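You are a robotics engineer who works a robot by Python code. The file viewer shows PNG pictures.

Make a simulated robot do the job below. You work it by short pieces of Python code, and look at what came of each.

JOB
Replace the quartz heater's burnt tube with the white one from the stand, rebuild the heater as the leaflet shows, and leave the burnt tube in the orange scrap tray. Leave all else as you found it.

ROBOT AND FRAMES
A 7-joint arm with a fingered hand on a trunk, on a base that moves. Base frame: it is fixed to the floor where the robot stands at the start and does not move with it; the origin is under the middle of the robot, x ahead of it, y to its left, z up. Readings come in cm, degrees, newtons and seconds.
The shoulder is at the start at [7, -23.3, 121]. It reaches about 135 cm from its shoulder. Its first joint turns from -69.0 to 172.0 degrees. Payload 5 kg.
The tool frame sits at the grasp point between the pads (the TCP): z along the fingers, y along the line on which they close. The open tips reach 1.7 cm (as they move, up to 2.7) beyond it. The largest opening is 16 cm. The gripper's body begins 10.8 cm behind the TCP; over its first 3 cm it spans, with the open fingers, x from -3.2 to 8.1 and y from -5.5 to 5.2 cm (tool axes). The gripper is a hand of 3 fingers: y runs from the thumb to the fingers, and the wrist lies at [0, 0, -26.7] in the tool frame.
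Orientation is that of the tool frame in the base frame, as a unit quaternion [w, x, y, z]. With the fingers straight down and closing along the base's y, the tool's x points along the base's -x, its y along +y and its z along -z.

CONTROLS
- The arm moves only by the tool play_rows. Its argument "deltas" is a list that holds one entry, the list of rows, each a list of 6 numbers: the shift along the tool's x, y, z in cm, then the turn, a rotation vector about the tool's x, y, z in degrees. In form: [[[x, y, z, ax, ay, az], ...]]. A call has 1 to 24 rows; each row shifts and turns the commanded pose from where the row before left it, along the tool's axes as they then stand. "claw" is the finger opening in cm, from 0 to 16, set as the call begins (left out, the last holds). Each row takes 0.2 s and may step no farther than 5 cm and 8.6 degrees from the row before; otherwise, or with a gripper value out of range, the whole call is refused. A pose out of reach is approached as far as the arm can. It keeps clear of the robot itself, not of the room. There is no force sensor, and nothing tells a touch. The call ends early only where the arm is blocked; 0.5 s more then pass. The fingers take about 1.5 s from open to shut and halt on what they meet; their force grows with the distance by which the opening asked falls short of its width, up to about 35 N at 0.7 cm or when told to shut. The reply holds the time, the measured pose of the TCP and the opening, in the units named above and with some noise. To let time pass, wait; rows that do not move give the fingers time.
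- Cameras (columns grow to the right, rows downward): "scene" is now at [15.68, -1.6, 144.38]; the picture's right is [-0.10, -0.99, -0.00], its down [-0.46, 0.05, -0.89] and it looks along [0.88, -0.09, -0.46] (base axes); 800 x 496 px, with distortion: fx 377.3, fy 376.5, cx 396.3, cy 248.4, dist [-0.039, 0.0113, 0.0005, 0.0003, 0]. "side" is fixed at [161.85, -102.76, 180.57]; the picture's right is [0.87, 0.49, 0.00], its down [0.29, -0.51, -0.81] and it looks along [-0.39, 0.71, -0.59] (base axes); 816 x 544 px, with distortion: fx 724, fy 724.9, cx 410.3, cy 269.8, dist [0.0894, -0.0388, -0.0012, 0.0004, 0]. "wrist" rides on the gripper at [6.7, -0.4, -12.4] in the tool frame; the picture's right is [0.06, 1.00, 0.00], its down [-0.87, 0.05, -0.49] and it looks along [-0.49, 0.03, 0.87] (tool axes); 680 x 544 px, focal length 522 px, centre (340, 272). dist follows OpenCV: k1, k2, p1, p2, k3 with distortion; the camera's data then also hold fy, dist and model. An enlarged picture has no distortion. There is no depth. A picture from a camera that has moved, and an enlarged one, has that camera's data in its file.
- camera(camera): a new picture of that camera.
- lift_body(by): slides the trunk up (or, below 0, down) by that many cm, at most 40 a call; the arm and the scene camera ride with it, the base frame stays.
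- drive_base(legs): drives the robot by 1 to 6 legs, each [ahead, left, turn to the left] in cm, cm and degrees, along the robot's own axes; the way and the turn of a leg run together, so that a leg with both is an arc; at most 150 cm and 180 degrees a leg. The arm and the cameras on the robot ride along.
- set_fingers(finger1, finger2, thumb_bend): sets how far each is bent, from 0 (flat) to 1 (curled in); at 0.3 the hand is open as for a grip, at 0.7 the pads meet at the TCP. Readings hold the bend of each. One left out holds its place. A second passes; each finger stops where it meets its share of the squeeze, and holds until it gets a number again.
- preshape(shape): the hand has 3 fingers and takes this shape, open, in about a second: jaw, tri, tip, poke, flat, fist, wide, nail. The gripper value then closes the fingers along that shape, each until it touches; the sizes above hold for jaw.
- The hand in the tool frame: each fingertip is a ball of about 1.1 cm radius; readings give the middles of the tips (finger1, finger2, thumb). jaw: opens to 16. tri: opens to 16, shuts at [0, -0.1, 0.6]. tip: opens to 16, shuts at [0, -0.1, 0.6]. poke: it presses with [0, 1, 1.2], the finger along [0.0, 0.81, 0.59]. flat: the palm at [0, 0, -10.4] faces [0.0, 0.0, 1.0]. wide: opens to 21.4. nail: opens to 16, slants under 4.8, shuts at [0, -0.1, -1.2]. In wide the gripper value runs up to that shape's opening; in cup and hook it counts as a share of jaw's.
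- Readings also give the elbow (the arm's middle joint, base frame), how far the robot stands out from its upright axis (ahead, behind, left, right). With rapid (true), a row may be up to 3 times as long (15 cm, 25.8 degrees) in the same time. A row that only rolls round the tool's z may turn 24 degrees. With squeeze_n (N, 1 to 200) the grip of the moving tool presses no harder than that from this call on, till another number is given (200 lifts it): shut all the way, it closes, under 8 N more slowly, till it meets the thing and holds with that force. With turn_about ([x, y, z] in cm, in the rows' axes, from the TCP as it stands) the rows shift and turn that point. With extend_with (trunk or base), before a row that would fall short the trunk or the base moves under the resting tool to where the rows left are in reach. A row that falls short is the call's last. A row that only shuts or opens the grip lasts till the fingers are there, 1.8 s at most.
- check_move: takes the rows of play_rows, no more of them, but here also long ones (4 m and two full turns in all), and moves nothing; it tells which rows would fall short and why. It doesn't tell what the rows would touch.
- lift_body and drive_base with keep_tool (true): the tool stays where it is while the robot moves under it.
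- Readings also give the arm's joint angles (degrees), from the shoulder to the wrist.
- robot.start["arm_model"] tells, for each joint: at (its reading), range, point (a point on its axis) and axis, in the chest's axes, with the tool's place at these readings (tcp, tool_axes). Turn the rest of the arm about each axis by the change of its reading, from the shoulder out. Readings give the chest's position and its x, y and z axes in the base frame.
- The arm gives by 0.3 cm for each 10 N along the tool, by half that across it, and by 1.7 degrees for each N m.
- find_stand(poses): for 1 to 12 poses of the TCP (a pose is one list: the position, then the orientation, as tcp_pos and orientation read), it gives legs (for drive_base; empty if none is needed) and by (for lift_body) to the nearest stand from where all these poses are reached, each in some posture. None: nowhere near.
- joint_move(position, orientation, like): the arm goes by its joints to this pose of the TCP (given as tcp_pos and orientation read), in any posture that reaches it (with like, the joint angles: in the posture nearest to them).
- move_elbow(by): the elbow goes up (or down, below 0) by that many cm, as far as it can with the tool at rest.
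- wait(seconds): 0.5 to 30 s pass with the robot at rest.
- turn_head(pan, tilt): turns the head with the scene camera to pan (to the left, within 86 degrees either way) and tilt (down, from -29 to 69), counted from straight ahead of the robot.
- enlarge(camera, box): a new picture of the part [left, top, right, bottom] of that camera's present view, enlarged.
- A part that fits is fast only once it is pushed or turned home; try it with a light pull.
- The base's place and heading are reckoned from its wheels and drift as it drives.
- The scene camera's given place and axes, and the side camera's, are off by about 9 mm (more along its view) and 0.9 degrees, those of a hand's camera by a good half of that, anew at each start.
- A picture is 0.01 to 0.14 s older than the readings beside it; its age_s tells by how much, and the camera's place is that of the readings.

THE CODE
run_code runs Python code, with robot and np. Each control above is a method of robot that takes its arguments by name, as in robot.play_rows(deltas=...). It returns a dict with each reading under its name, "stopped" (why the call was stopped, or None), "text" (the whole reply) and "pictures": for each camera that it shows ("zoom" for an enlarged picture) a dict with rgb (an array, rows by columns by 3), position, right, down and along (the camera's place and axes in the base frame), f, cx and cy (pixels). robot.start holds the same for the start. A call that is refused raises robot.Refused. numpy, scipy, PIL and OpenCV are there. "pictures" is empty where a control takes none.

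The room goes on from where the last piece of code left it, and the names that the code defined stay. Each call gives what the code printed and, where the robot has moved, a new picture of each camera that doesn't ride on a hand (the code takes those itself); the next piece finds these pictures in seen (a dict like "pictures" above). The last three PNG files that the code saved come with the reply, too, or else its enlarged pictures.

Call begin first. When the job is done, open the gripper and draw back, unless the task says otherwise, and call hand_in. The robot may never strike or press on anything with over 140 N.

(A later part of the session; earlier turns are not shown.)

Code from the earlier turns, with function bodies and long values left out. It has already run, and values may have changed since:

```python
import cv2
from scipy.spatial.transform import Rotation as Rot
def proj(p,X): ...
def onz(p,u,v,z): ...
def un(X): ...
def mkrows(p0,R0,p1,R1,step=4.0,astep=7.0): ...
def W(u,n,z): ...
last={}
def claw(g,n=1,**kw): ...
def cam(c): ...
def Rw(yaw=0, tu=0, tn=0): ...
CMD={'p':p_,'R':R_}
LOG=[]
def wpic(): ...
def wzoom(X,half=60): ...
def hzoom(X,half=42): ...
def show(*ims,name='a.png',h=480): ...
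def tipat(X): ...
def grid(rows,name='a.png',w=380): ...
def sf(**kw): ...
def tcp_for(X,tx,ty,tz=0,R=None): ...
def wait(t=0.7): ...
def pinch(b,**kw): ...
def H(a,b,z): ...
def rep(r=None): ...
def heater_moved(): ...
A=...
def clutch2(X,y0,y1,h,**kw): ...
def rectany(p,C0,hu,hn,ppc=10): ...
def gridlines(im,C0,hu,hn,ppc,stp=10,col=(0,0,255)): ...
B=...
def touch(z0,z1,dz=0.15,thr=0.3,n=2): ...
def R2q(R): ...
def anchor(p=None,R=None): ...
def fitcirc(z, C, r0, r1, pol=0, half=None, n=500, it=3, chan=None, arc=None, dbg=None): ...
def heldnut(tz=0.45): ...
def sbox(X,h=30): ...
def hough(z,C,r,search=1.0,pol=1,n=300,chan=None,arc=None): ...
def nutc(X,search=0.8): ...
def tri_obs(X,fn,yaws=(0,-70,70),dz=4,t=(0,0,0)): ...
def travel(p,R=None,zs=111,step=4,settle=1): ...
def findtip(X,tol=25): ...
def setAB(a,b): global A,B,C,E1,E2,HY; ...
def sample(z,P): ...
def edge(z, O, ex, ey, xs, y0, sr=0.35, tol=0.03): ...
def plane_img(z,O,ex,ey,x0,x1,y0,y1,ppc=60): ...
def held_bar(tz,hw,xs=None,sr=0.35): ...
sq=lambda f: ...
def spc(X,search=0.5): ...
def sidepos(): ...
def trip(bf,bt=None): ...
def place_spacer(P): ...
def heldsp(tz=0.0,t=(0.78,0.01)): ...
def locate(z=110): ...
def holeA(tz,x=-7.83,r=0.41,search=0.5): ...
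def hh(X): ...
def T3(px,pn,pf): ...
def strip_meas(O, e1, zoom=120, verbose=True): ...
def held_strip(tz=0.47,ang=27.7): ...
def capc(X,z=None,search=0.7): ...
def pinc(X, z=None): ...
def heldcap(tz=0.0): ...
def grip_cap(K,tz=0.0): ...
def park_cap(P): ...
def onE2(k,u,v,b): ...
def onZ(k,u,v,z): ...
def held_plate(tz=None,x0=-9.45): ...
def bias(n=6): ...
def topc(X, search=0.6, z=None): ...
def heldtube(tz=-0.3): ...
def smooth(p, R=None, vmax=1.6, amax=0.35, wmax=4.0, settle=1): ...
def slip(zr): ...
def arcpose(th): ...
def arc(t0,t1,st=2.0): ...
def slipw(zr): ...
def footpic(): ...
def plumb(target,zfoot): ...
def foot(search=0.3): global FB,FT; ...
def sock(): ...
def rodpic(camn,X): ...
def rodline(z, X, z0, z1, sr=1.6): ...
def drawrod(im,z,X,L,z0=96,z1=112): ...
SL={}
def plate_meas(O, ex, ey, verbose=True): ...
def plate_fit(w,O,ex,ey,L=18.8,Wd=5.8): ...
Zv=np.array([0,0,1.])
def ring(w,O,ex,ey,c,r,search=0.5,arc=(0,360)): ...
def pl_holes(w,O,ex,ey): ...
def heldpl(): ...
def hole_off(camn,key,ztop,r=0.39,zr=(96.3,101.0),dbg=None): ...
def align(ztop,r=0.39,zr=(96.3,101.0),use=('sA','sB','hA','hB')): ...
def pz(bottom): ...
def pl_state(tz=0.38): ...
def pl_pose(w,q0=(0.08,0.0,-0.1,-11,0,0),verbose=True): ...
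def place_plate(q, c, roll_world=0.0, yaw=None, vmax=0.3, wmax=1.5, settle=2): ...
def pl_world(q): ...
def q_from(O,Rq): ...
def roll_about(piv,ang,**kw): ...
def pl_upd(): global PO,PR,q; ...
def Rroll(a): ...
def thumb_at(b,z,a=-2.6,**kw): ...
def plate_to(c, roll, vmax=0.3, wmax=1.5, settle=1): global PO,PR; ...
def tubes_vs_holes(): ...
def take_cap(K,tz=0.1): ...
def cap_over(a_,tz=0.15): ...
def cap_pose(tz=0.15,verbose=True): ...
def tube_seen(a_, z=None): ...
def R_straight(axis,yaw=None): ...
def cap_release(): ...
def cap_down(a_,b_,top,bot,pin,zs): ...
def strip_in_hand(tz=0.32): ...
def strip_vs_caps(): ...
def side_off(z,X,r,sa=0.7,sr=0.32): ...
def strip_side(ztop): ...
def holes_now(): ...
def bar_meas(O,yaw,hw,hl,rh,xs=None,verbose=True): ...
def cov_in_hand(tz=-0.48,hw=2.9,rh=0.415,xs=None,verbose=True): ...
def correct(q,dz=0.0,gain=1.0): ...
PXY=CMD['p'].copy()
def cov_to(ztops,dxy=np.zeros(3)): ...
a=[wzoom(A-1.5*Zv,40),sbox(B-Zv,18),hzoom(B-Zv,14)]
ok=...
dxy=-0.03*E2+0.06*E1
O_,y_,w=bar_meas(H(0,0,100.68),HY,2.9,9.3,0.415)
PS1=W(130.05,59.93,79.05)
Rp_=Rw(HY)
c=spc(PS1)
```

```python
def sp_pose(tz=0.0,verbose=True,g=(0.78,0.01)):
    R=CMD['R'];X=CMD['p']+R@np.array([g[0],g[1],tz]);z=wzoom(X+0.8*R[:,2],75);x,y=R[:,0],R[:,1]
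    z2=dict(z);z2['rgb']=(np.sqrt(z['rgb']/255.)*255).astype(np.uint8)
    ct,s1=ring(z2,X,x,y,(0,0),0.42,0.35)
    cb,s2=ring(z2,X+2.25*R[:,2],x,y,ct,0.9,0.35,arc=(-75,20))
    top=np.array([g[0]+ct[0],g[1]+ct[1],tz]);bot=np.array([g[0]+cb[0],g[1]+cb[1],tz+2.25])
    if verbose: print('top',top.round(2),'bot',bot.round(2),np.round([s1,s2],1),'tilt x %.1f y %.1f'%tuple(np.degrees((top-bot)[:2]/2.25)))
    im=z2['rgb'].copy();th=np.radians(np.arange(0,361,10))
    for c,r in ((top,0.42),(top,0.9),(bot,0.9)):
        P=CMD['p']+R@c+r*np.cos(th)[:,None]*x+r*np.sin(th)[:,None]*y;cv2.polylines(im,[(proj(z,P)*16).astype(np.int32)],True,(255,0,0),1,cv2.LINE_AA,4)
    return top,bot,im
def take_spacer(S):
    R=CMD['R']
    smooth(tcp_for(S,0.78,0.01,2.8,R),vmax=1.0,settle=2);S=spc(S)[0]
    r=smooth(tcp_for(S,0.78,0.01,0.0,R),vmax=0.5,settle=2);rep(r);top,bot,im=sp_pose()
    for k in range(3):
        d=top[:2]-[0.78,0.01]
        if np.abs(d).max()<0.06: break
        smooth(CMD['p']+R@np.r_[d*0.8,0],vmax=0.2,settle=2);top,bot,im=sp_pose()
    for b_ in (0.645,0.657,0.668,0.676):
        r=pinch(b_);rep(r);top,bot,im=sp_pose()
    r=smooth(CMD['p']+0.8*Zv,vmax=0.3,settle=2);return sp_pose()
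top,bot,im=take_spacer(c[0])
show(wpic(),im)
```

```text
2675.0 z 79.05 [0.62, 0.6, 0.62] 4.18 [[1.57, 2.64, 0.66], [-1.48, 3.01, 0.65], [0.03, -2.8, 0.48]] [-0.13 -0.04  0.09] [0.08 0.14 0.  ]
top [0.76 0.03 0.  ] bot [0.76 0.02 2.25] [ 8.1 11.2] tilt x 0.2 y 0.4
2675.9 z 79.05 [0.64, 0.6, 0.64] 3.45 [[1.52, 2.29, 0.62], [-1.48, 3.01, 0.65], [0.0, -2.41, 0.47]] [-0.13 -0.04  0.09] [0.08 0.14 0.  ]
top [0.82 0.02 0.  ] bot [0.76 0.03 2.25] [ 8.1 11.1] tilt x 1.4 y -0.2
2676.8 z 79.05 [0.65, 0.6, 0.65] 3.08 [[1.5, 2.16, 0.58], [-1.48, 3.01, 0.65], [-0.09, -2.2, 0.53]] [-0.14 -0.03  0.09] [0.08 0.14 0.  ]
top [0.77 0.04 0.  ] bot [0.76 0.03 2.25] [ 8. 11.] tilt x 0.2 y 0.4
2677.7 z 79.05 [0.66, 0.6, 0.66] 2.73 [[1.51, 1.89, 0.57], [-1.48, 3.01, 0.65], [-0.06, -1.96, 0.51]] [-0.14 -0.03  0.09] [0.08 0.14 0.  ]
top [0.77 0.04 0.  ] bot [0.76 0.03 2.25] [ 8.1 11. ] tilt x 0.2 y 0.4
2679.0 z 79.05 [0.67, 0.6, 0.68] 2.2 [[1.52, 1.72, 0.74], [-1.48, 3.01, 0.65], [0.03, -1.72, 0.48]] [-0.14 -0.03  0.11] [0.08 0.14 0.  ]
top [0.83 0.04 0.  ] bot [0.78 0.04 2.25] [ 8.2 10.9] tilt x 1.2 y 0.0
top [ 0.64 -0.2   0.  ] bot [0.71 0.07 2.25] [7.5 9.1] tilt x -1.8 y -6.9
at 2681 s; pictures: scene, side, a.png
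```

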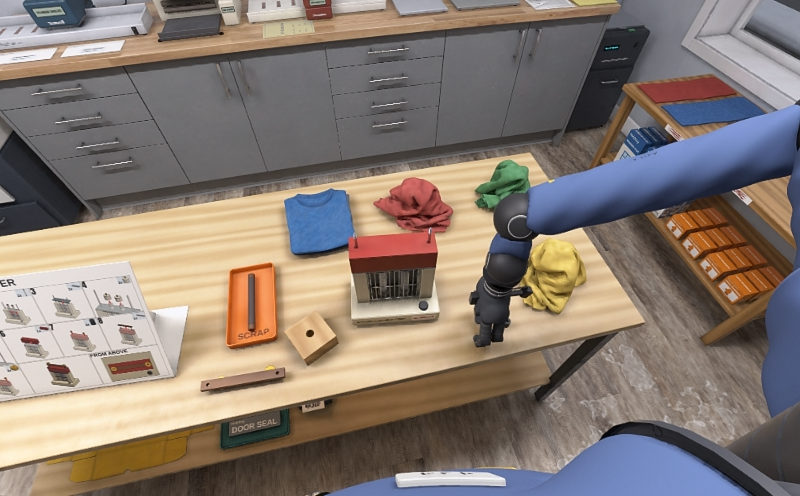

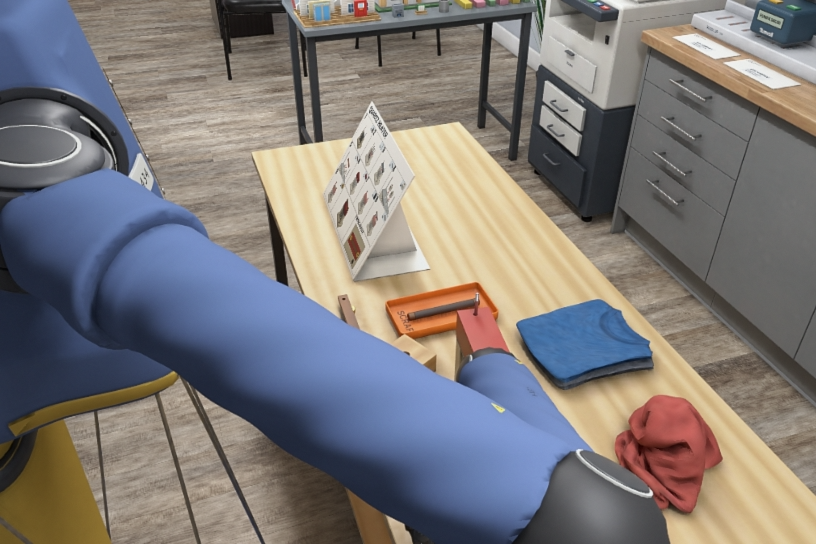

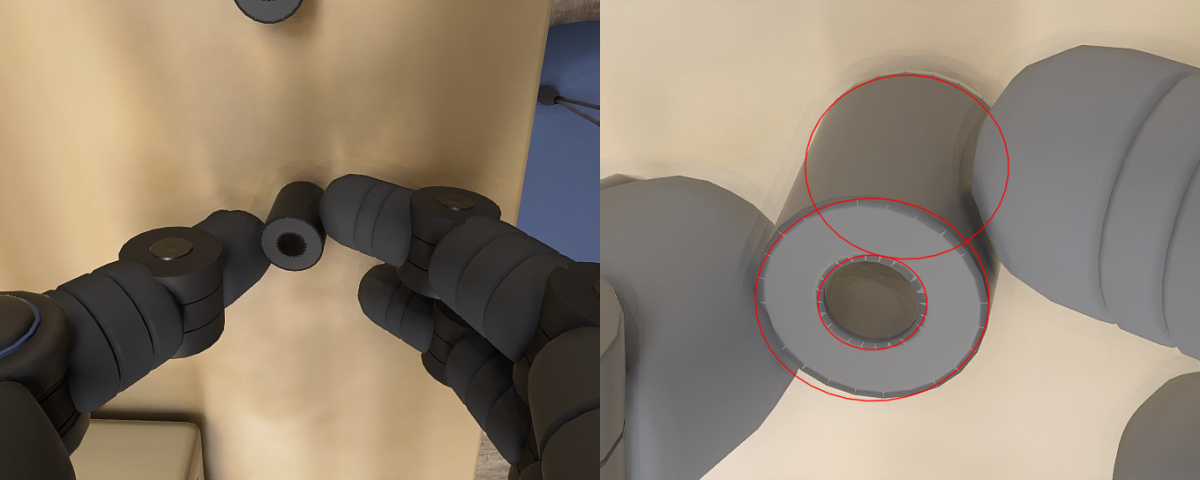

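```python
def spacer_over(key):
    X=A if key=='A' else B
    smooth(CMD['p']+W(0,3,10),vmax=1.5);sp_pose()
    smooth(np.r_[CMD['p'][:2],111.5],vmax=2.0)
    smooth(tcp_for(np.r_[X[:2],111.5],0.7,0,0),vmax=2.0,settle=1);anchor()
    top,bot,im=sp_pose();R=R_straight(bot-top)
    smooth(np.r_[X[:2],105.46+3.6]-R@bot,R,vmax=0.6,wmax=2,settle=3);top,bot,im=sp_pose()
    T=tipat(X);print('tip',None if T is None else hh(T),'model',hh(X),'err',un(LOG[-1][:3]))
    T=X if T is None else T
    smooth(np.r_[T[:2],105.46+0.6]-R@bot,R,vmax=0.6,settle=3);rep();top,bot,im=sp_pose()
    return T,R,top,bot,im
def rod_views(key,zc=107.0):
    X=A if key=='A' else B;X0,L=SL[key]
    z=sbox(np.r_[X0[:2],zc+0.7]-0.73*L[2],16);im=z['rgb'].copy();drawrod(im,z,X0,L,101,111)
    h=hzoom(np.r_[X[:2],zc-1.5],16);Lh=rodline(h,X,101.5,103.8,sr=2.0);im2=h['rgb'].copy();drawrod(im2,h,X,Lh,101,111)
    return im,im2
T,Rsp,top,bot,im=spacer_over('A')
a,b=rod_views('A')
grid([[im,wzoom(A+0.5*Zv,90)],[a,b]],w=700)
```

```text
top [ 1.12 -0.37  0.  ] bot [ 1.33 -0.17  2.25] [3.4 1.4] tilt x -5.5 y -4.9
anchor [-0.05  0.09 -0.03] [-0.  0.  0.] [108.5, 24.1, -109.4, 118.1, -72.0, 9.2, 9.8]
top [ 0.55 -0.2   0.  ] bot [ 0.28 -0.13  2.25] [4.5 1.6] tilt x 6.7 y -1.8
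top [ 0.92 -0.25  0.  ] bot [ 0.64 -0.04  2.25] [3.6 4.2] tilt x 6.9 y -5.5
tip [ -7.77  -0.08 105.46] model [ -7.8    0.   105.46] err [-0.11  0.09 -0.05]
2700.7 z 108.22 [0.67, 0.6, 0.67] 2.25 [[1.47, 1.67, 0.61], [-1.48, 3.01, 0.65], [0.01, -1.8, 0.53]] [-0.05  0.05  0.  ] [-0.33  0.09 -0.11]
top [ 0.66 -0.21  0.  ] bot [0.61 0.1  2.25] [3.6 3.6] tilt x 1.2 y -7.9
at 2701 s; pictures: scene, side, a.png
```

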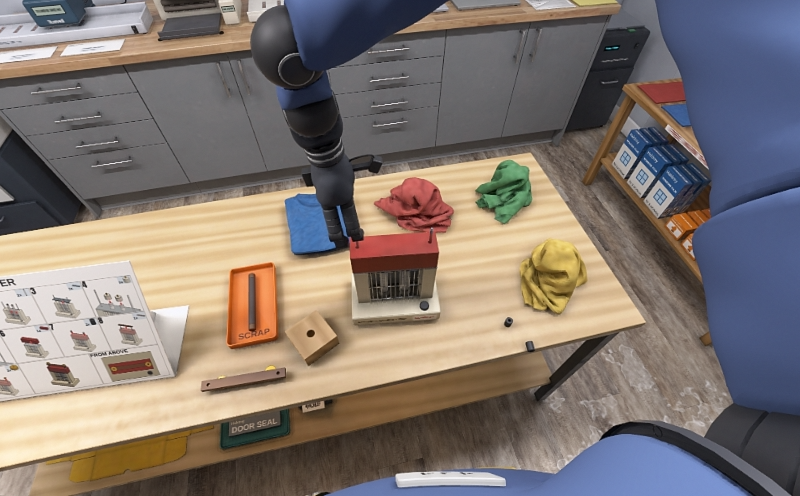

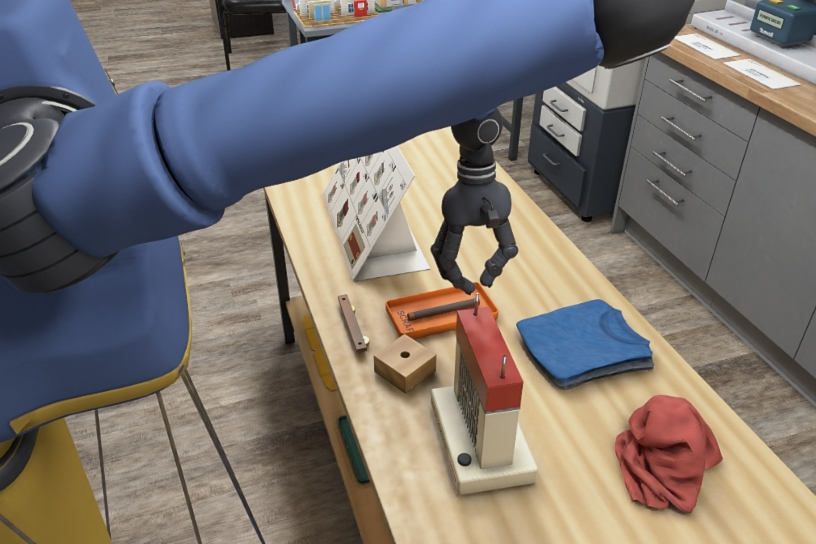

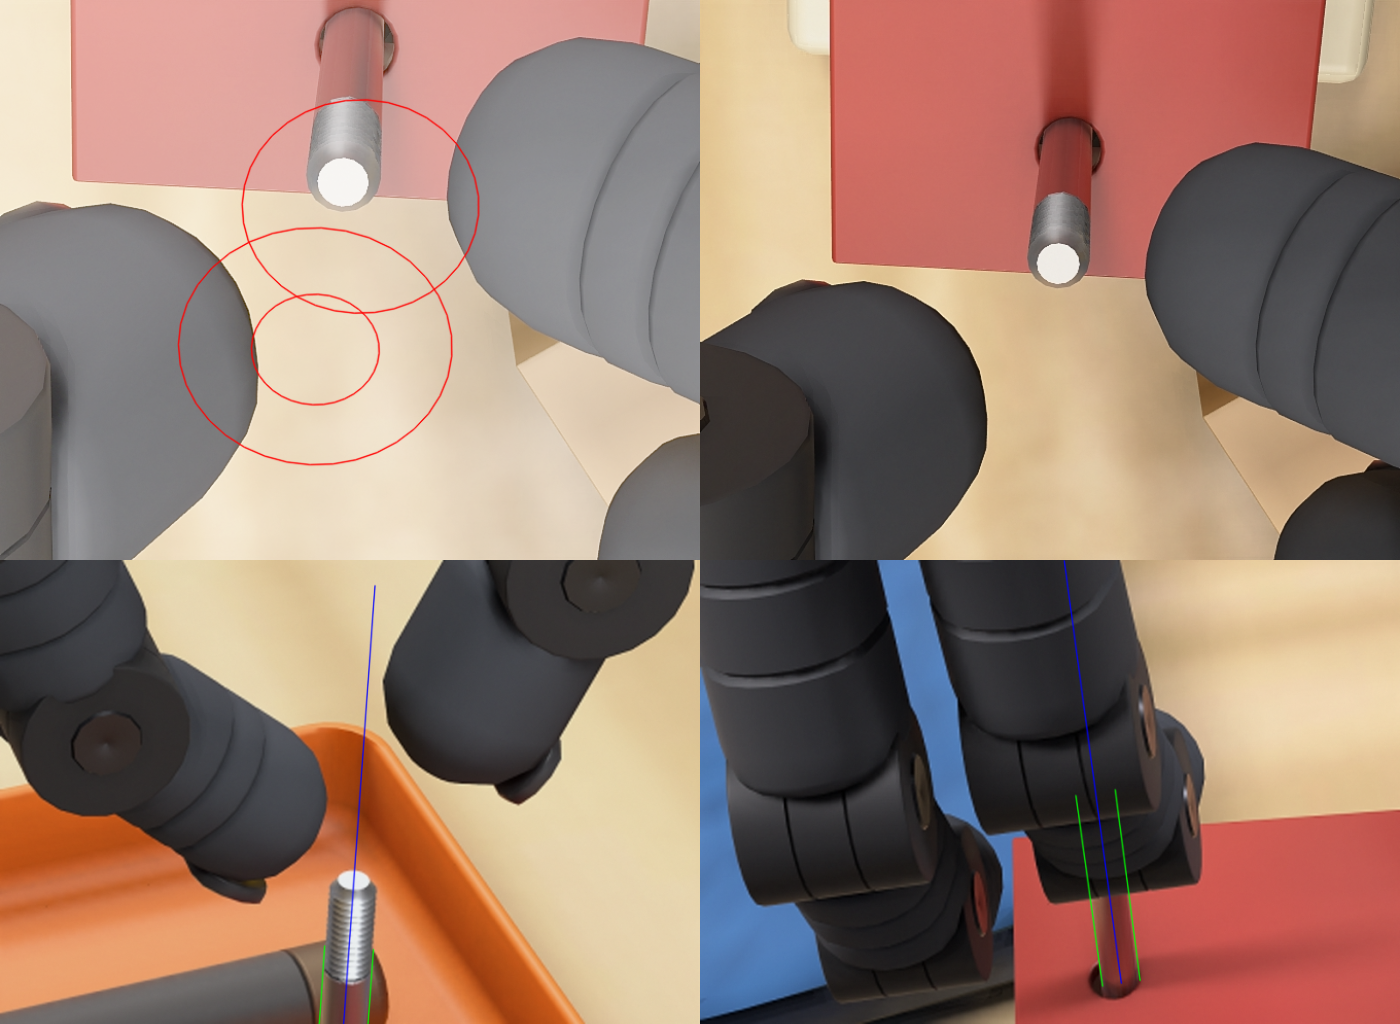

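```python
p=cam('scene');S0=onz(p,530,346,77.7);print(un(S0))
z1=hzoom(S0,20);wait(1.0);z2=hzoom(S0,20)
show(z1,z2,hzoom(S0+W(-2,3,0),45))
```

```text
[140.06  53.43  77.7 ]
at 2702 s; pictures: scene, side, a.png
```

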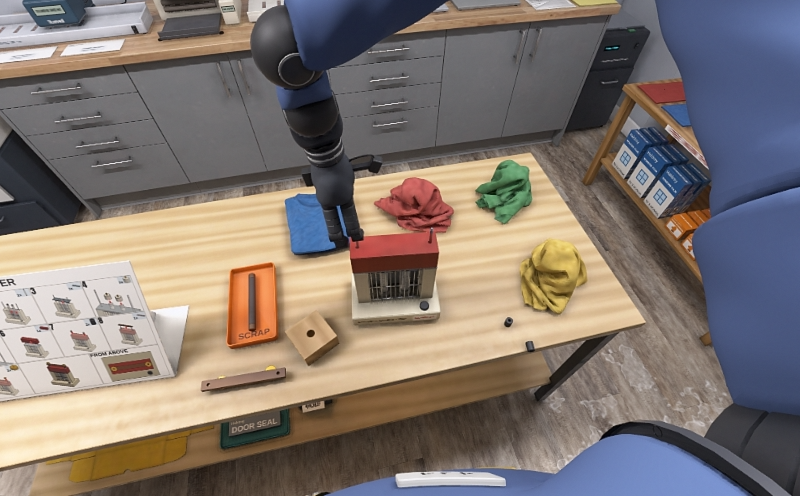

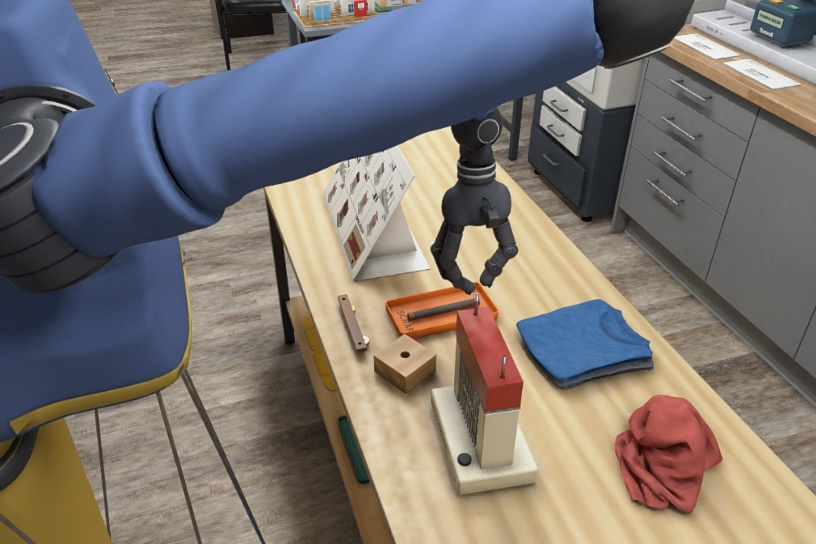

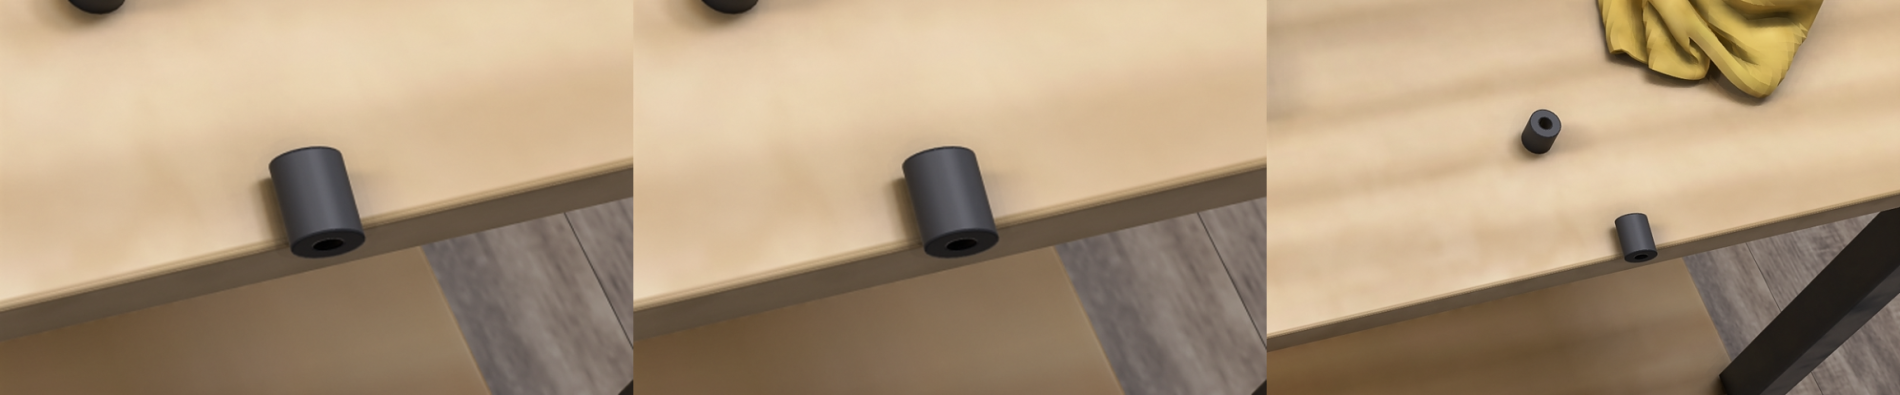

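```python
r=smooth(CMD['p']+6*Zv,Rw(HY),vmax=1.5,wmax=3)
ims=[]
for shp in ('tip','nail'):
    r=robot.preshape(shape=shp);last['r']=r
    for gq in (4.0,3.0,2.2,1.8,1.4,1.0):
        r=claw(gq,6);print(shp,gq,r['bend'],r['finger_gap'],r['fingertips'])
        if gq==1.8: ims.append([wpic(),sbox(CMD['p']+2*Zv,40),hzoom(CMD['p']+2*Zv,40)])
grid(ims,w=600)
```

```text
tip 4.0 [0.6, 0.6, 0.6] 3.98 [[1.49, 2.98, 0.64], [-1.51, 2.95, 0.57], [-0.05, -3.08, 0.44]]
tip 3.0 [0.63, 0.63, 0.62] 2.95 [[1.49, 2.52, 0.69], [-1.5, 2.49, 0.56], [0.01, -2.69, 0.55]]
tip 2.2 [0.65, 0.65, 0.64] 2.33 [[1.52, 2.06, 0.55], [-1.48, 2.09, 0.61], [0.03, -2.31, 0.36]]
tip 1.8 [0.66, 0.66, 0.65] 1.89 [[1.54, 1.85, 0.6], [-1.52, 1.87, 0.57], [-0.02, -2.07, 0.48]]
tip 1.4 [0.67, 0.67, 0.67] 1.46 [[1.51, 1.68, 0.59], [-1.45, 1.74, 0.59], [-0.01, -1.93, 0.56]]
tip 1.0 [0.68, 0.68, 0.68] 0.99 [[1.48, 1.57, 0.67], [-1.52, 1.52, 0.6], [-0.01, -1.7, 0.55]]
nail 4.0 [0.64, 0.65, 0.5] 3.98 [[1.44, 3.11, -1.16], [-1.48, 3.03, -1.25], [0.03, -3.07, -1.37]]
nail 3.0 [0.68, 0.68, 0.53] 2.92 [[1.46, 2.54, -1.27], [-1.55, 2.46, -1.16], [-0.05, -2.59, -1.23]]
nail 2.2 [0.7, 0.7, 0.55] 2.12 [[1.51, 2.1, -1.27], [-1.49, 2.23, -1.14], [-0.01, -2.26, -1.35]]
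nail 1.8 [0.71, 0.71, 0.56] 1.76 [[1.57, 1.98, -1.12], [-1.5, 1.99, -1.15], [-0.06, -2.05, -1.28]]
nail 1.4 [0.72, 0.72, 0.58] 1.33 [[1.49, 1.67, -1.25], [-1.42, 1.65, -1.16], [0.0, -1.78, -1.26]]
nail 1.0 [0.72, 0.72, 0.58] 0.92 [[1.54, 1.55, -1.21], [-1.44, 1.52, -1.23], [-0.02, -1.73, -1.33]]
at 2730 s; pictures: scene, side, a.png
```

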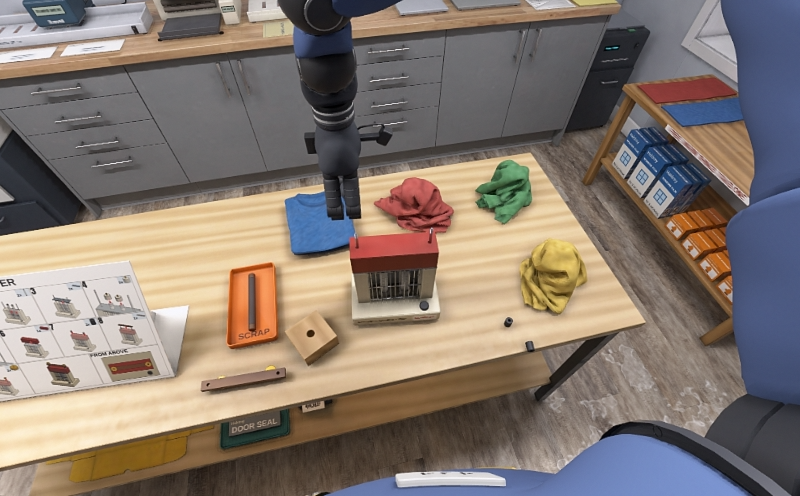

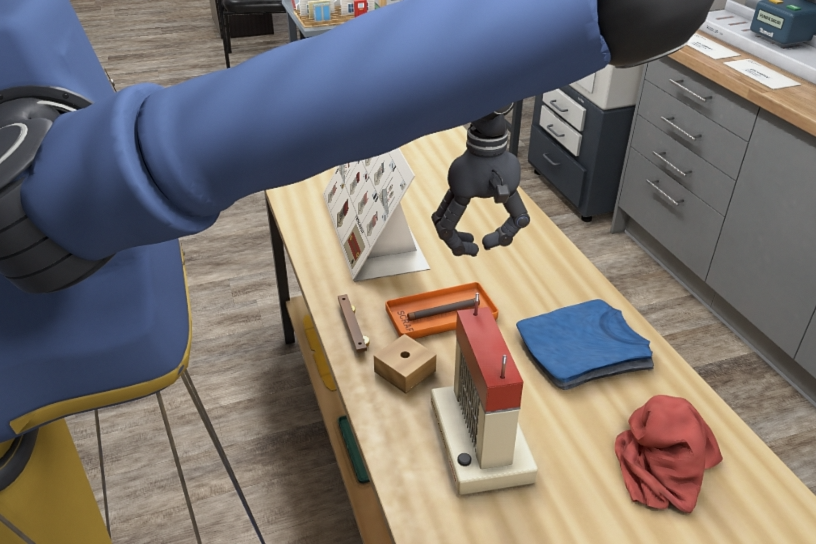

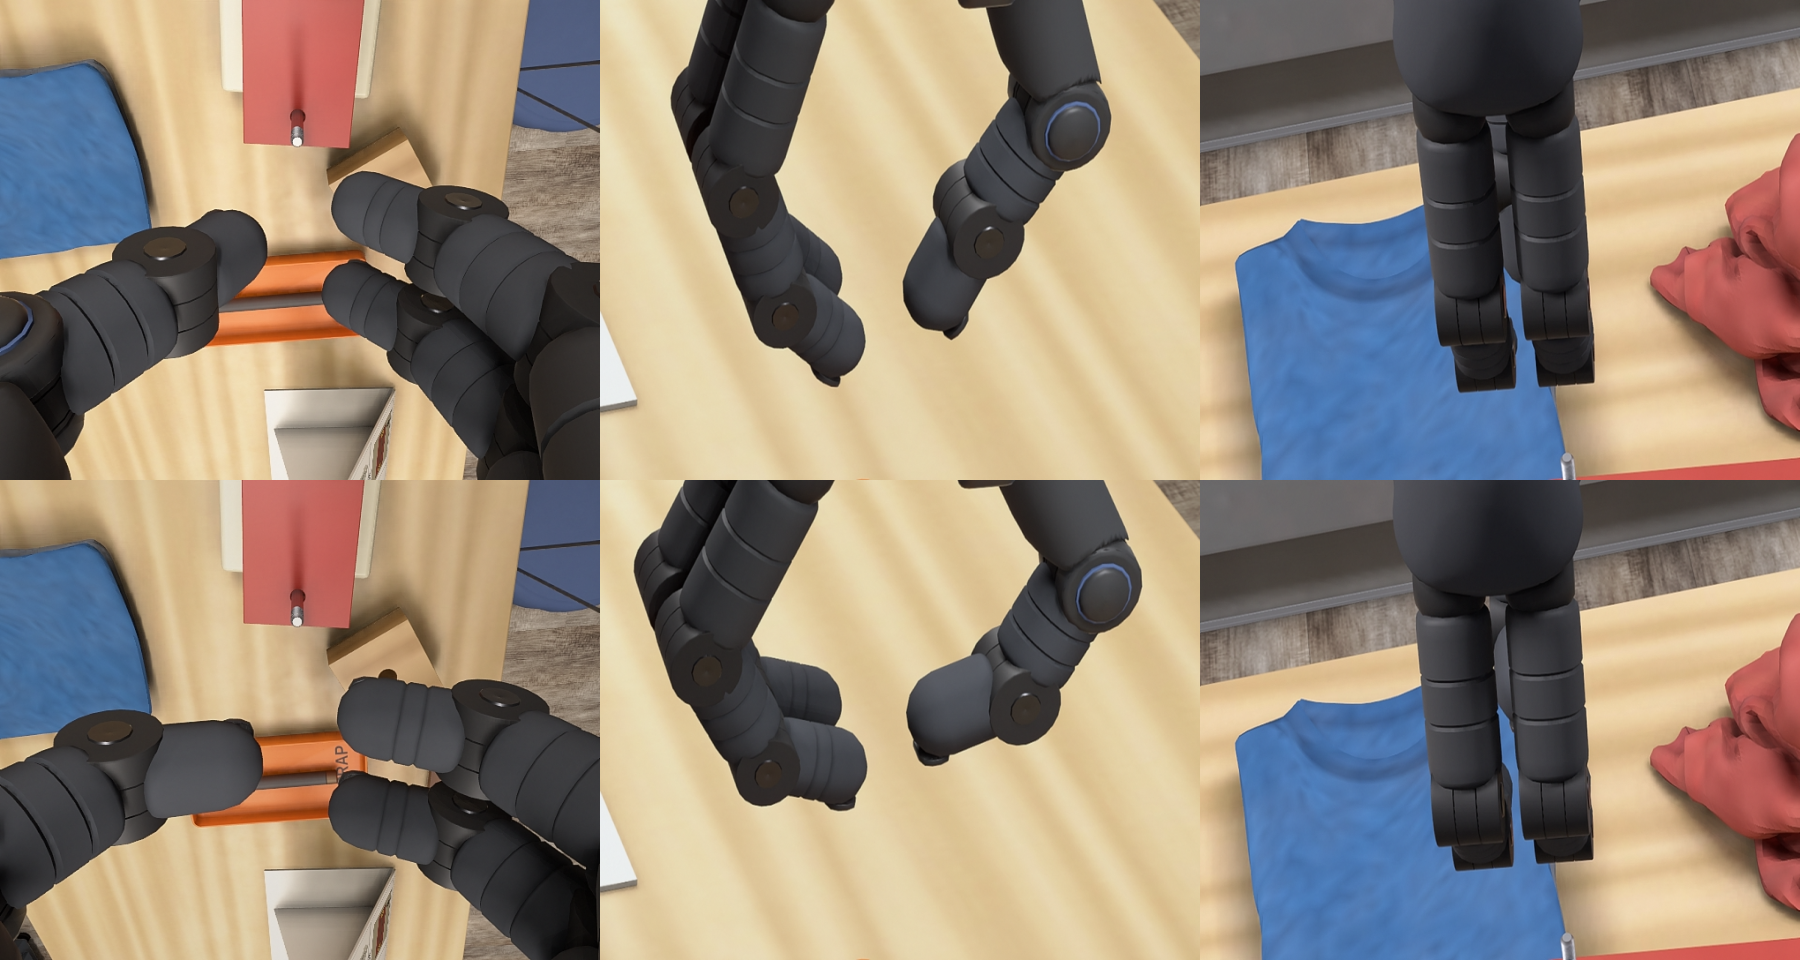

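```python
def Rhor(zdir,xup=True):
    x=Zv if xup else -Zv;z=zdir/np.linalg.norm(zdir);return np.c_[x,np.cross(z,x),z]
for key,X in (('A',A),('B',B)):
    for nm,zd in (('+E2',E2),('-E1',-E1),('+E1',E1),('E2-E1',E2-E1),('-E2',-E2)):
        for xup in (True,False):
            R=Rhor(zd,xup);p=np.r_[X[:2],108]+1.0*R[:,2]
            try:
                c=robot.check_move(deltas=[mkrows(CMD['p'],CMD['R'],p,R,20,15)]);print(key,nm,'xup' if xup else 'xdown',c['text'].split('\n')[0][:200])
            except Exception as e: print(key,nm,xup,'refused',str(e)[:100])
show(cam('scene'))
```

```text
A +E2 xup would fall short: row 5, 6, 7, 8 (row 5: joint 2, 5 at its end (1 is at the shoulder); short by 0.2 cm and 3.0 degrees; another posture of the arm reaches the last pose; with extend_with the robot loo
A +E2 xdown would fall short: row 6, 7, 8 (row 6: joint 3, 5 at its end (1 is at the shoulder); short by 0.8 cm and 15.0 degrees; another posture of the arm reaches the last pose; with extend_with the robot looks
A -E1 xup would fall short: row 9, 10, 11, 12 (row 9: joint 3, 7 at its end (1 is at the shoulder); short by 0.6 cm and 17.0 degrees; another posture of the arm reaches the last pose; with extend_with the robot
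A -E1 xdown every row is in reach
A +E1 xup would fall short: row 4, 5, 6 (row 4: joint 2, 5 at its end (1 is at the shoulder); short by 0.4 cm and 6.0 degrees; no clear posture reaches the last pose from here; it does with the base -31.8 cm ah
A +E1 xdown would fall short: row 6, 7, 8, 9, 10, 11, 12 (row 6: joint 3, 5 at its end (1 is at the shoulder); short by 0.5 cm and 16.0 degrees; no clear posture reaches the last pose from here; it does with the 
A E2-E1 xup would fall short: row 6, 7, 8, 9, 10 (row 6: joint 2, 3, 5 at its end (1 is at the shoulder); short by 0.3 cm and 4.0 degrees; another posture of the arm reaches the last pose; with extend_with the ro
A E2-E1 xdown every row is in reach
A -E2 xup would fall short: row 5, 6, 7, 8 (row 5: joint 3, 5 at its end (1 is at the shoulder); short by 0.4 cm and 9.0 degrees; another posture of the arm reaches the last pose; with extend_with the robot loo
A -E2 xdown every row is in reach
B +E2 xup would fall short: row 6, 7, 8 (row 6: joint 2, 3, 5 at its end (1 is at the shoulder); short by 2.2 cm and 14.0 degrees; another posture of the arm reaches the last pose; with extend_with the robot lo
B +E2 xdown would fall short: row 5, 6, 7, 8 (row 5: joint 3, 4 at its end (1 is at the shoulder); short by 2.2 cm and 15.0 degrees; another posture of the arm reaches the last pose; with extend_with the robot lo
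B -E1 xup would fall short: row 5, 6, 7, 8, 9, 10, 11, 12 (row 5: joint 4 at its end (1 is at the shoulder); short by 0.7 cm and 8.0 degrees; another posture of the arm reaches the last pose; with extend_with t
B -E1 xdown every row is in reach
B +E1 xup would fall short: row 5, 6 (row 5: joint 3, 5 at its end (1 is at the shoulder); short by 3.2 cm and 17.0 degrees; no clear posture reaches the last pose from here; it does with the base 0.0 cm ahead 
B +E1 xdown would fall short: row 6, 7, 8, 9, 10, 11, 12 (row 6: joint 3, 5 at its end (1 is at the shoulder); short by 1.4 cm and 15.0 degrees; no clear posture reaches the last pose from here; it does with the 
B E2-E1 xup would fall short: row 6, 7, 8, 9, 10 (row 6: joint 3, 4 at its end (1 is at the shoulder); short by 1.6 cm and 14.0 degrees; another posture of the arm reaches the last pose; with extend_with the robo
B E2-E1 xdown every row is in reach
B -E2 xup would fall short: row 5, 6, 7, 8 (row 5: joint 3, 5 at its end (1 is at the shoulder); short by 1.1 cm and 8.0 degrees; the last pose is in reach with the trunk moved by -65.0 cm; with extend_with the
B -E2 xdown would fall short: row 7, 8 (row 7: joint 3 at its end (1 is at the shoulder); short by 2.2 cm and 14.0 degrees; the last pose is in reach with the trunk moved by -65.0 cm; with extend_with the robot l
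at 2730 s; pictures: scene, side, a.png
```

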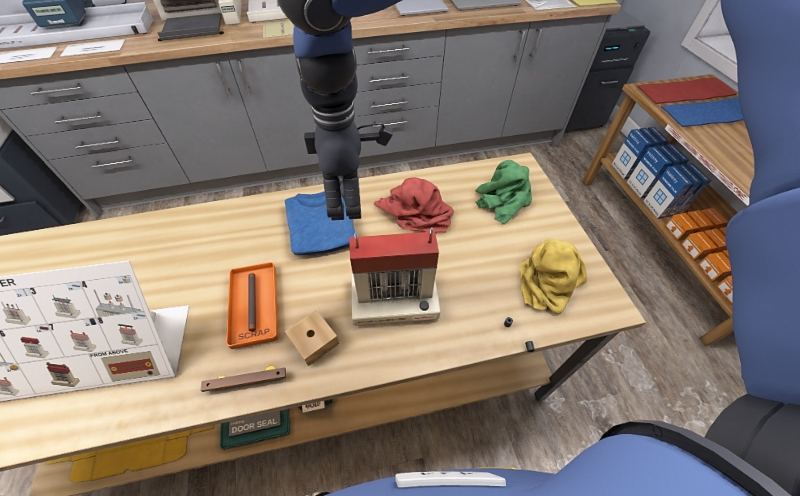

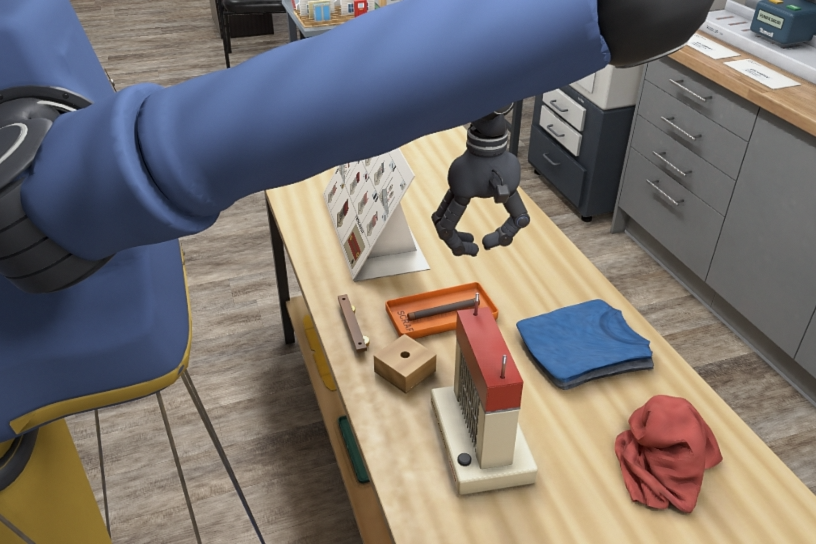

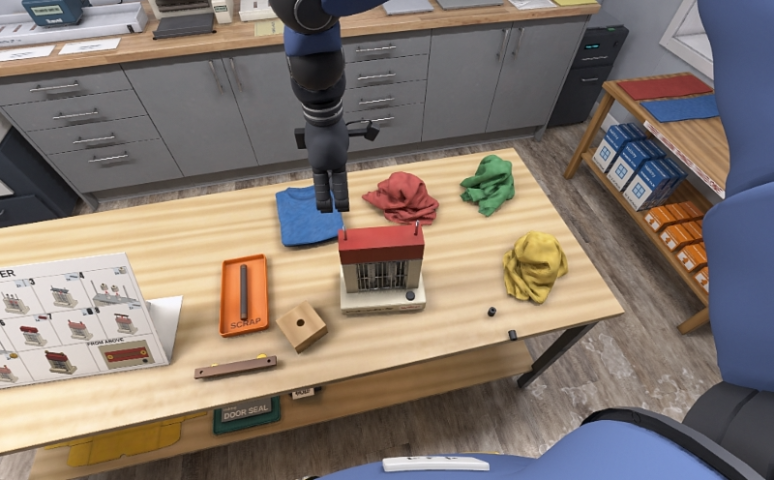

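```python
r=claw(4.0,5)
S0=W(139.6,52.8,77.7)
for yw in (-90,90):
    rows=mkrows(CMD['p'],CMD['R'],np.r_[S0[:2],112],Rw(yw),20,15)+mkrows(np.r_[S0[:2],112],Rw(yw),np.r_[S0[:2],77],Rw(yw),20,15)
    print(yw,robot.check_move(deltas=[rows])['text'].split('\n')[0][:300])
r=smooth(W(135,60,112),Rw(-50),vmax=3,wmax=5)
r=smooth(np.r_[S0[:2],95],Rw(-90),vmax=2.5,wmax=5)
r=smooth(np.r_[S0[:2],85],Rw(-90),vmax=1.5);anchor()
w=wpic()
show(w,wzoom(S0,80),gridlines(rectany(wzoom(S0,80),S0,3,3,80),S0,3,3,80,stp=1))
```

```text
-90 would fall short: row 6, 7 (row 6: joint 3, 4 at its end (1 is at the shoulder); short by 7.3 cm and 14.0 degrees; another posture of the arm reaches the last pose; with extend_with the robot looks for a place from which the rows are in reach)
90 would fall short: row 7 (row 7: joint 3, 4 at its end (1 is at the shoulder); short by 6.3 cm and 14.0 degrees; another posture of the arm reaches the last pose; with extend_with the robot looks for a place from which the rows are in reach)
anchor [-0.05  0.05 -0.02] [-0.26 -0.01  0.11] [80.7, 71.3, -119.2, 129.9, -61.2, -25.9, 51.7]
at 2746 s; pictures: scene, side, a.png
```

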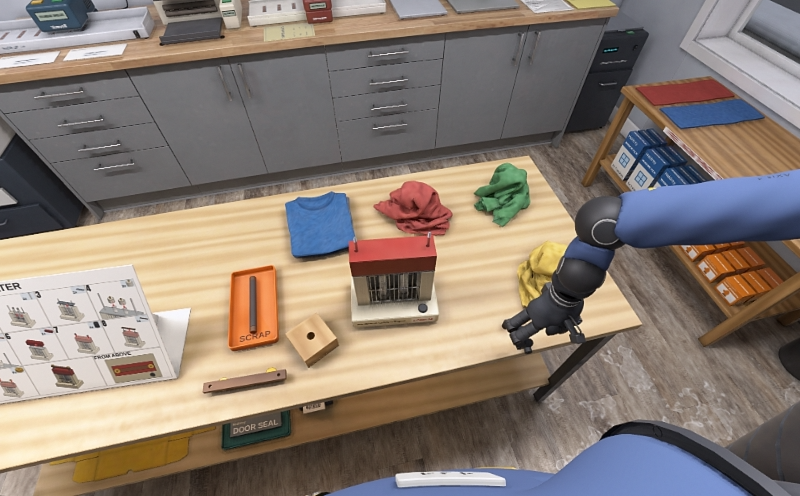

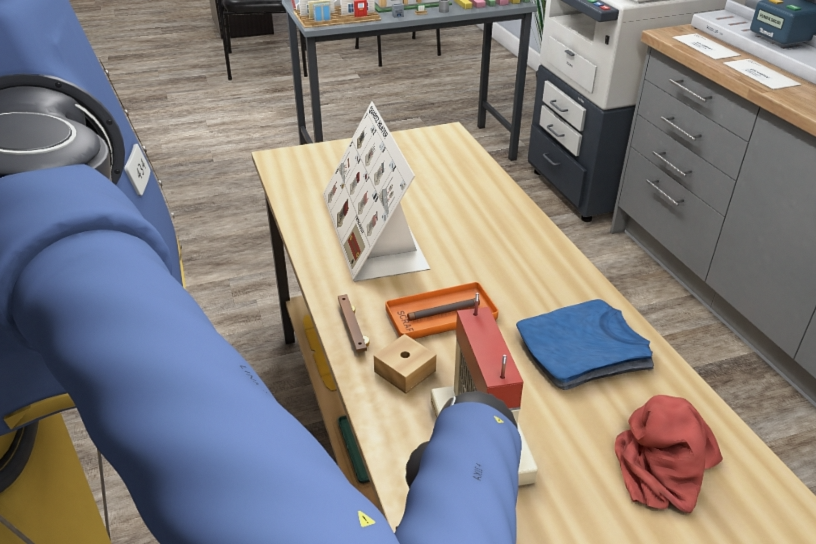

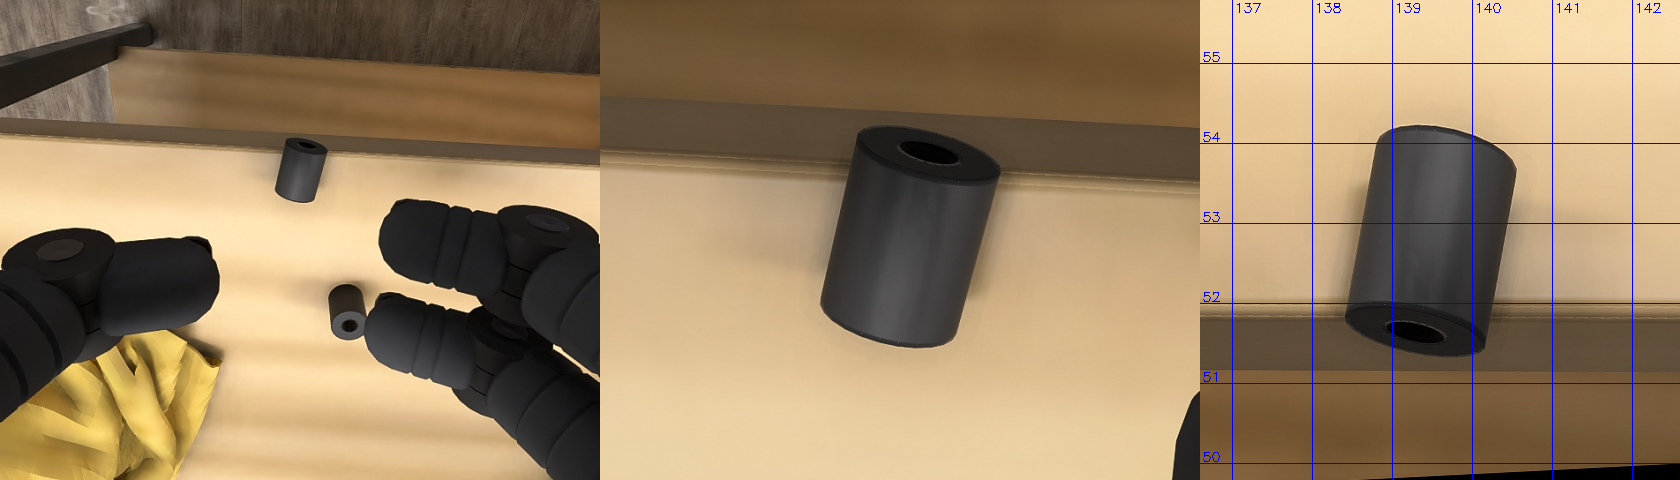

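```python
S0=W(139.49,52.76,77.7);YS=-100.3;Rn=Rw(YS)
r=claw(3.4,4)
r=smooth(tcp_for(S0,0,-0.03,2.5,Rn),Rn,vmax=0.8,settle=2);rep(r)
def lying(tz,verbose=True):
    # lying spacer with its axis along the tool's x; tz = tool z of the axis
    R=CMD['R'];O=CMD['p']+tz*R[:,2];z=wzoom(O,100);x,y=R[:,0],R[:,1];z2=dict(z);z2['rgb']=(np.sqrt(z['rgb']/255.)*255).astype(np.uint8)
    xs=np.arange(-0.9,0.91,0.06);a,b=edge(z2,O,x,y,xs,0.9,0.35),edge(z2,O,x,y,xs,-0.9,0.35);m=(a[0]+b[0])/2;yw=(a[1]+b[1])/2
    best=max(((ring(z2,O+(1.125+dx)*x,y,R[:,2],(m+1.125*np.radians(yw),0),0.42,0.02)[1],dx) for dx in np.arange(-0.5,0.51,0.03)))
    if verbose: print('sides',a,b,'y %.2f yaw %.1f width %.2f x %.2f'%(m,yw,a[0]-b[0],best[1]),round(float(best[0]),1))
    return np.array([best[1],m]),yw,plane_img(z2,O,-y,x,-3.5,3.5,-3,3,90)
d,yw,im=lying(2.5)
Rn=Rw(YS-yw*0.8) if abs(yw)<5 else Rn
S1=CMD['p']+CMD['R']@np.r_[d,2.5];print(un(S1))
assert np.linalg.norm(S1-S0)<0.4
r=smooth(tcp_for(S1,0,-0.03,0.2,Rn),Rn,vmax=0.5,settle=2);rep(r);d,yw,im2=lying(0.2)
show(wpic(),im,im2,hzoom(S0,22),h=450)
```

```text
2749.7 z 80.20 [0.66, 0.66, 0.51] 3.17 [[1.48, 2.71, -1.01], [-1.51, 2.73, -1.09], [0.02, -2.89, -1.32]] [-0.07 -0.03 -0.05] [-0.1   0.06  0.06]
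sides (0.844, -0.27, 0.97) (-0.939, 0.22, 1.0) y -0.05 yaw -0.0 width 1.78 x -0.02 6.5
[139.51  52.78  77.7 ]
2751.8 z 77.90 [0.66, 0.66, 0.51] 3.17 [[1.48, 2.71, -1.01], [-1.51, 2.73, -1.09], [0.02, -2.89, -1.32]] [-0.17  0.01 -0.13] [-0.1   0.06  0.04]
sides (0.797, -0.73, 0.94) (-0.985, 0.75, 0.94) y -0.09 yaw 0.0 width 1.78 x -0.05 6.5
at 2752 s; pictures: scene, side, a.png
```

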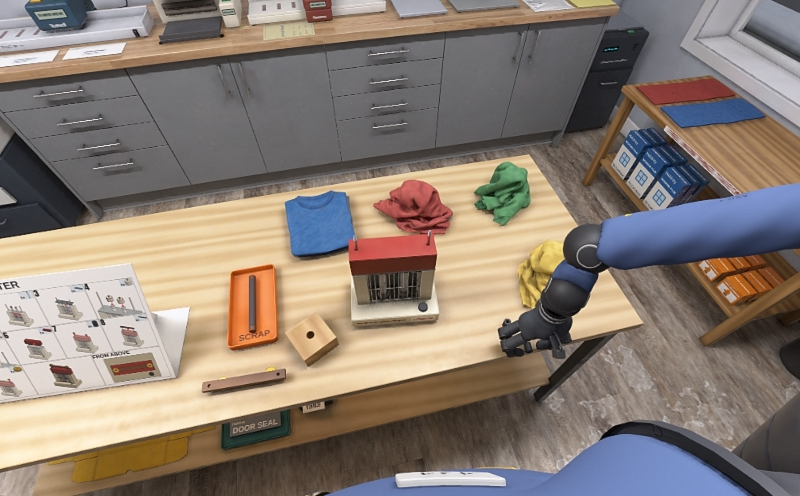

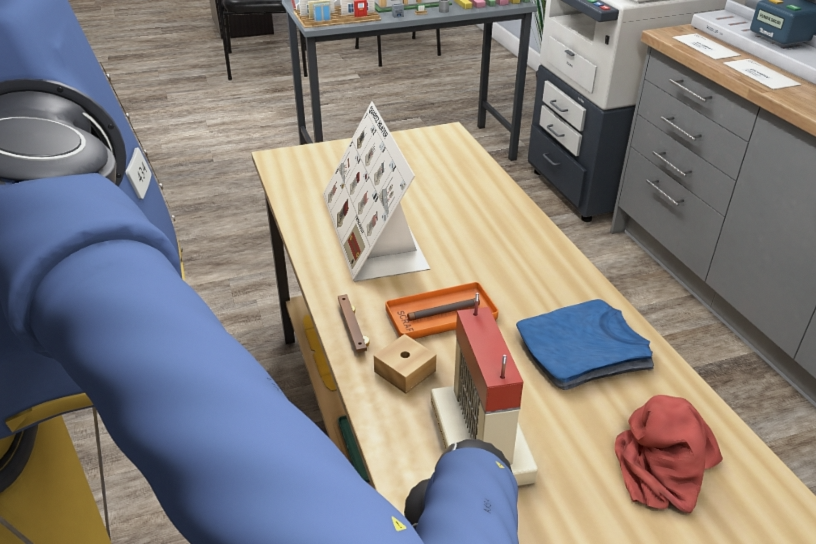

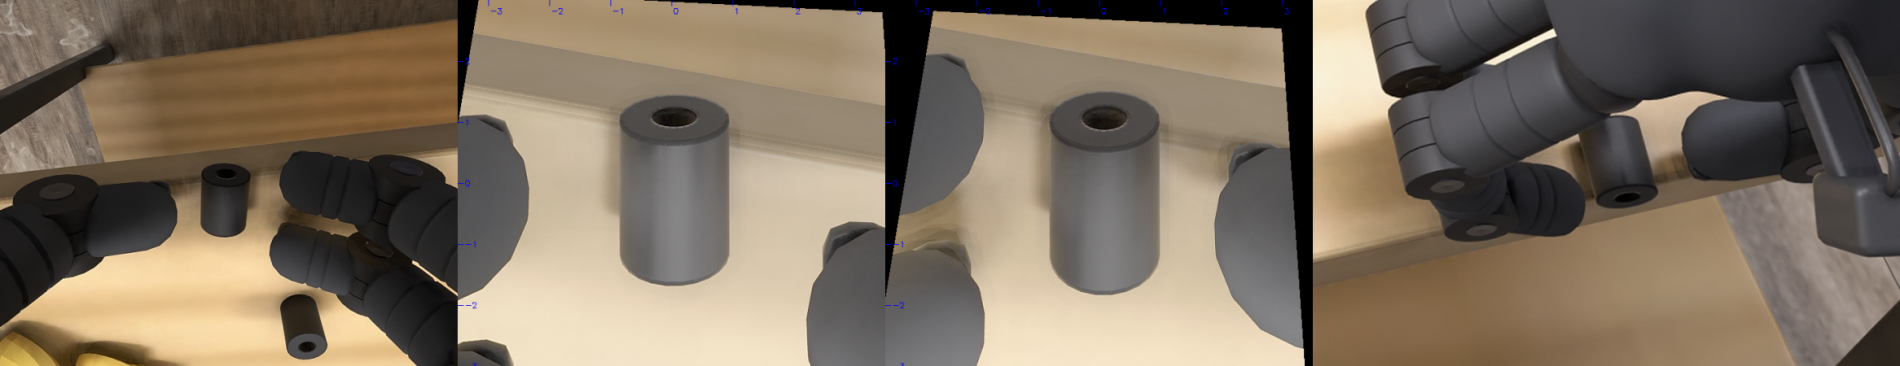

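```python
P0=CMD['p']+CMD['R']@np.array([-0.03,-0.05,0])
for z_ in (77.4,77.15,77.0,76.9):
    r=smooth(np.r_[P0[:2],z_],vmax=0.3,settle=2);rep(r)
    if LOG[-1][2]>0.22: break
tzs=CMD['p'][2]+LOG[-1][2]-77.7
d,yw,im=lying(tzs)
r=claw(2.4,4,squeeze_n=8);rep(r);d,yw,im=lying(tzs)
r=claw(1.2,6,squeeze_n=8);rep(r);d,yw,im2=lying(tzs)
show(wpic(),im2,hzoom(S0,22),h=500)
```

```text
2752.9 z 77.40 [0.66, 0.66, 0.51] 3.17 [[1.48, 2.71, -1.01], [-1.51, 2.73, -1.09], [0.02, -2.89, -1.32]] [-0.09 -0.06 -0.04] [-0.1   0.06  0.04]
2753.8 z 77.15 [0.66, 0.66, 0.51] 3.17 [[1.48, 2.71, -1.01], [-1.51, 2.73, -1.09], [0.02, -2.89, -1.32]] [-0.09  0.11  0.03] [-0.1   0.06  0.04]
2754.7 z 77.00 [0.66, 0.66, 0.51] 3.17 [[1.48, 2.71, -1.01], [-1.51, 2.73, -1.09], [0.02, -2.89, -1.32]] [-0.05  0.04  0.02] [-0.1   0.06  0.04]
2755.6 z 76.90 [0.67, 0.67, 0.51] 3.22 [[1.45, 2.68, -1.21], [-1.44, 2.66, -1.24], [0.02, -2.89, -1.32]] [-0.02 -0.06 -0.04] [-0.04  0.16  0.04]
sides (0.877, -0.96, 0.94) (-0.895, 0.42, 1.0) y -0.01 yaw -0.3 width 1.77 x 0.01 5.8
2756.9 z 76.90 [0.7, 0.69, 0.55] 2.49 [[1.46, 2.19, -1.21], [-1.48, 2.24, -1.18], [-0.02, -2.38, -1.29]] [-0.02 -0.04 -0.05] [-0.1   0.06  0.04]
sides (0.88, -0.93, 0.94) (-0.897, 0.45, 0.94) y -0.01 yaw -0.2 width 1.78 x -0.02 6.1
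2758.4 z 76.90 [0.72, 0.72, 0.58] 1.35 [[1.51, 1.65, -1.27], [-1.47, 1.68, -1.28], [-0.03, -1.8, -1.41]] [-0.01 -0.05 -0.09] [-0.1   0.06  0.04]
sides (0.905, -2.04, 0.55) (-0.76, -11.97, 0.65) y 0.07 yaw -7.0 width 1.67 x -0.05 6.4
at 2758 s; pictures: scene, side, a.png
```

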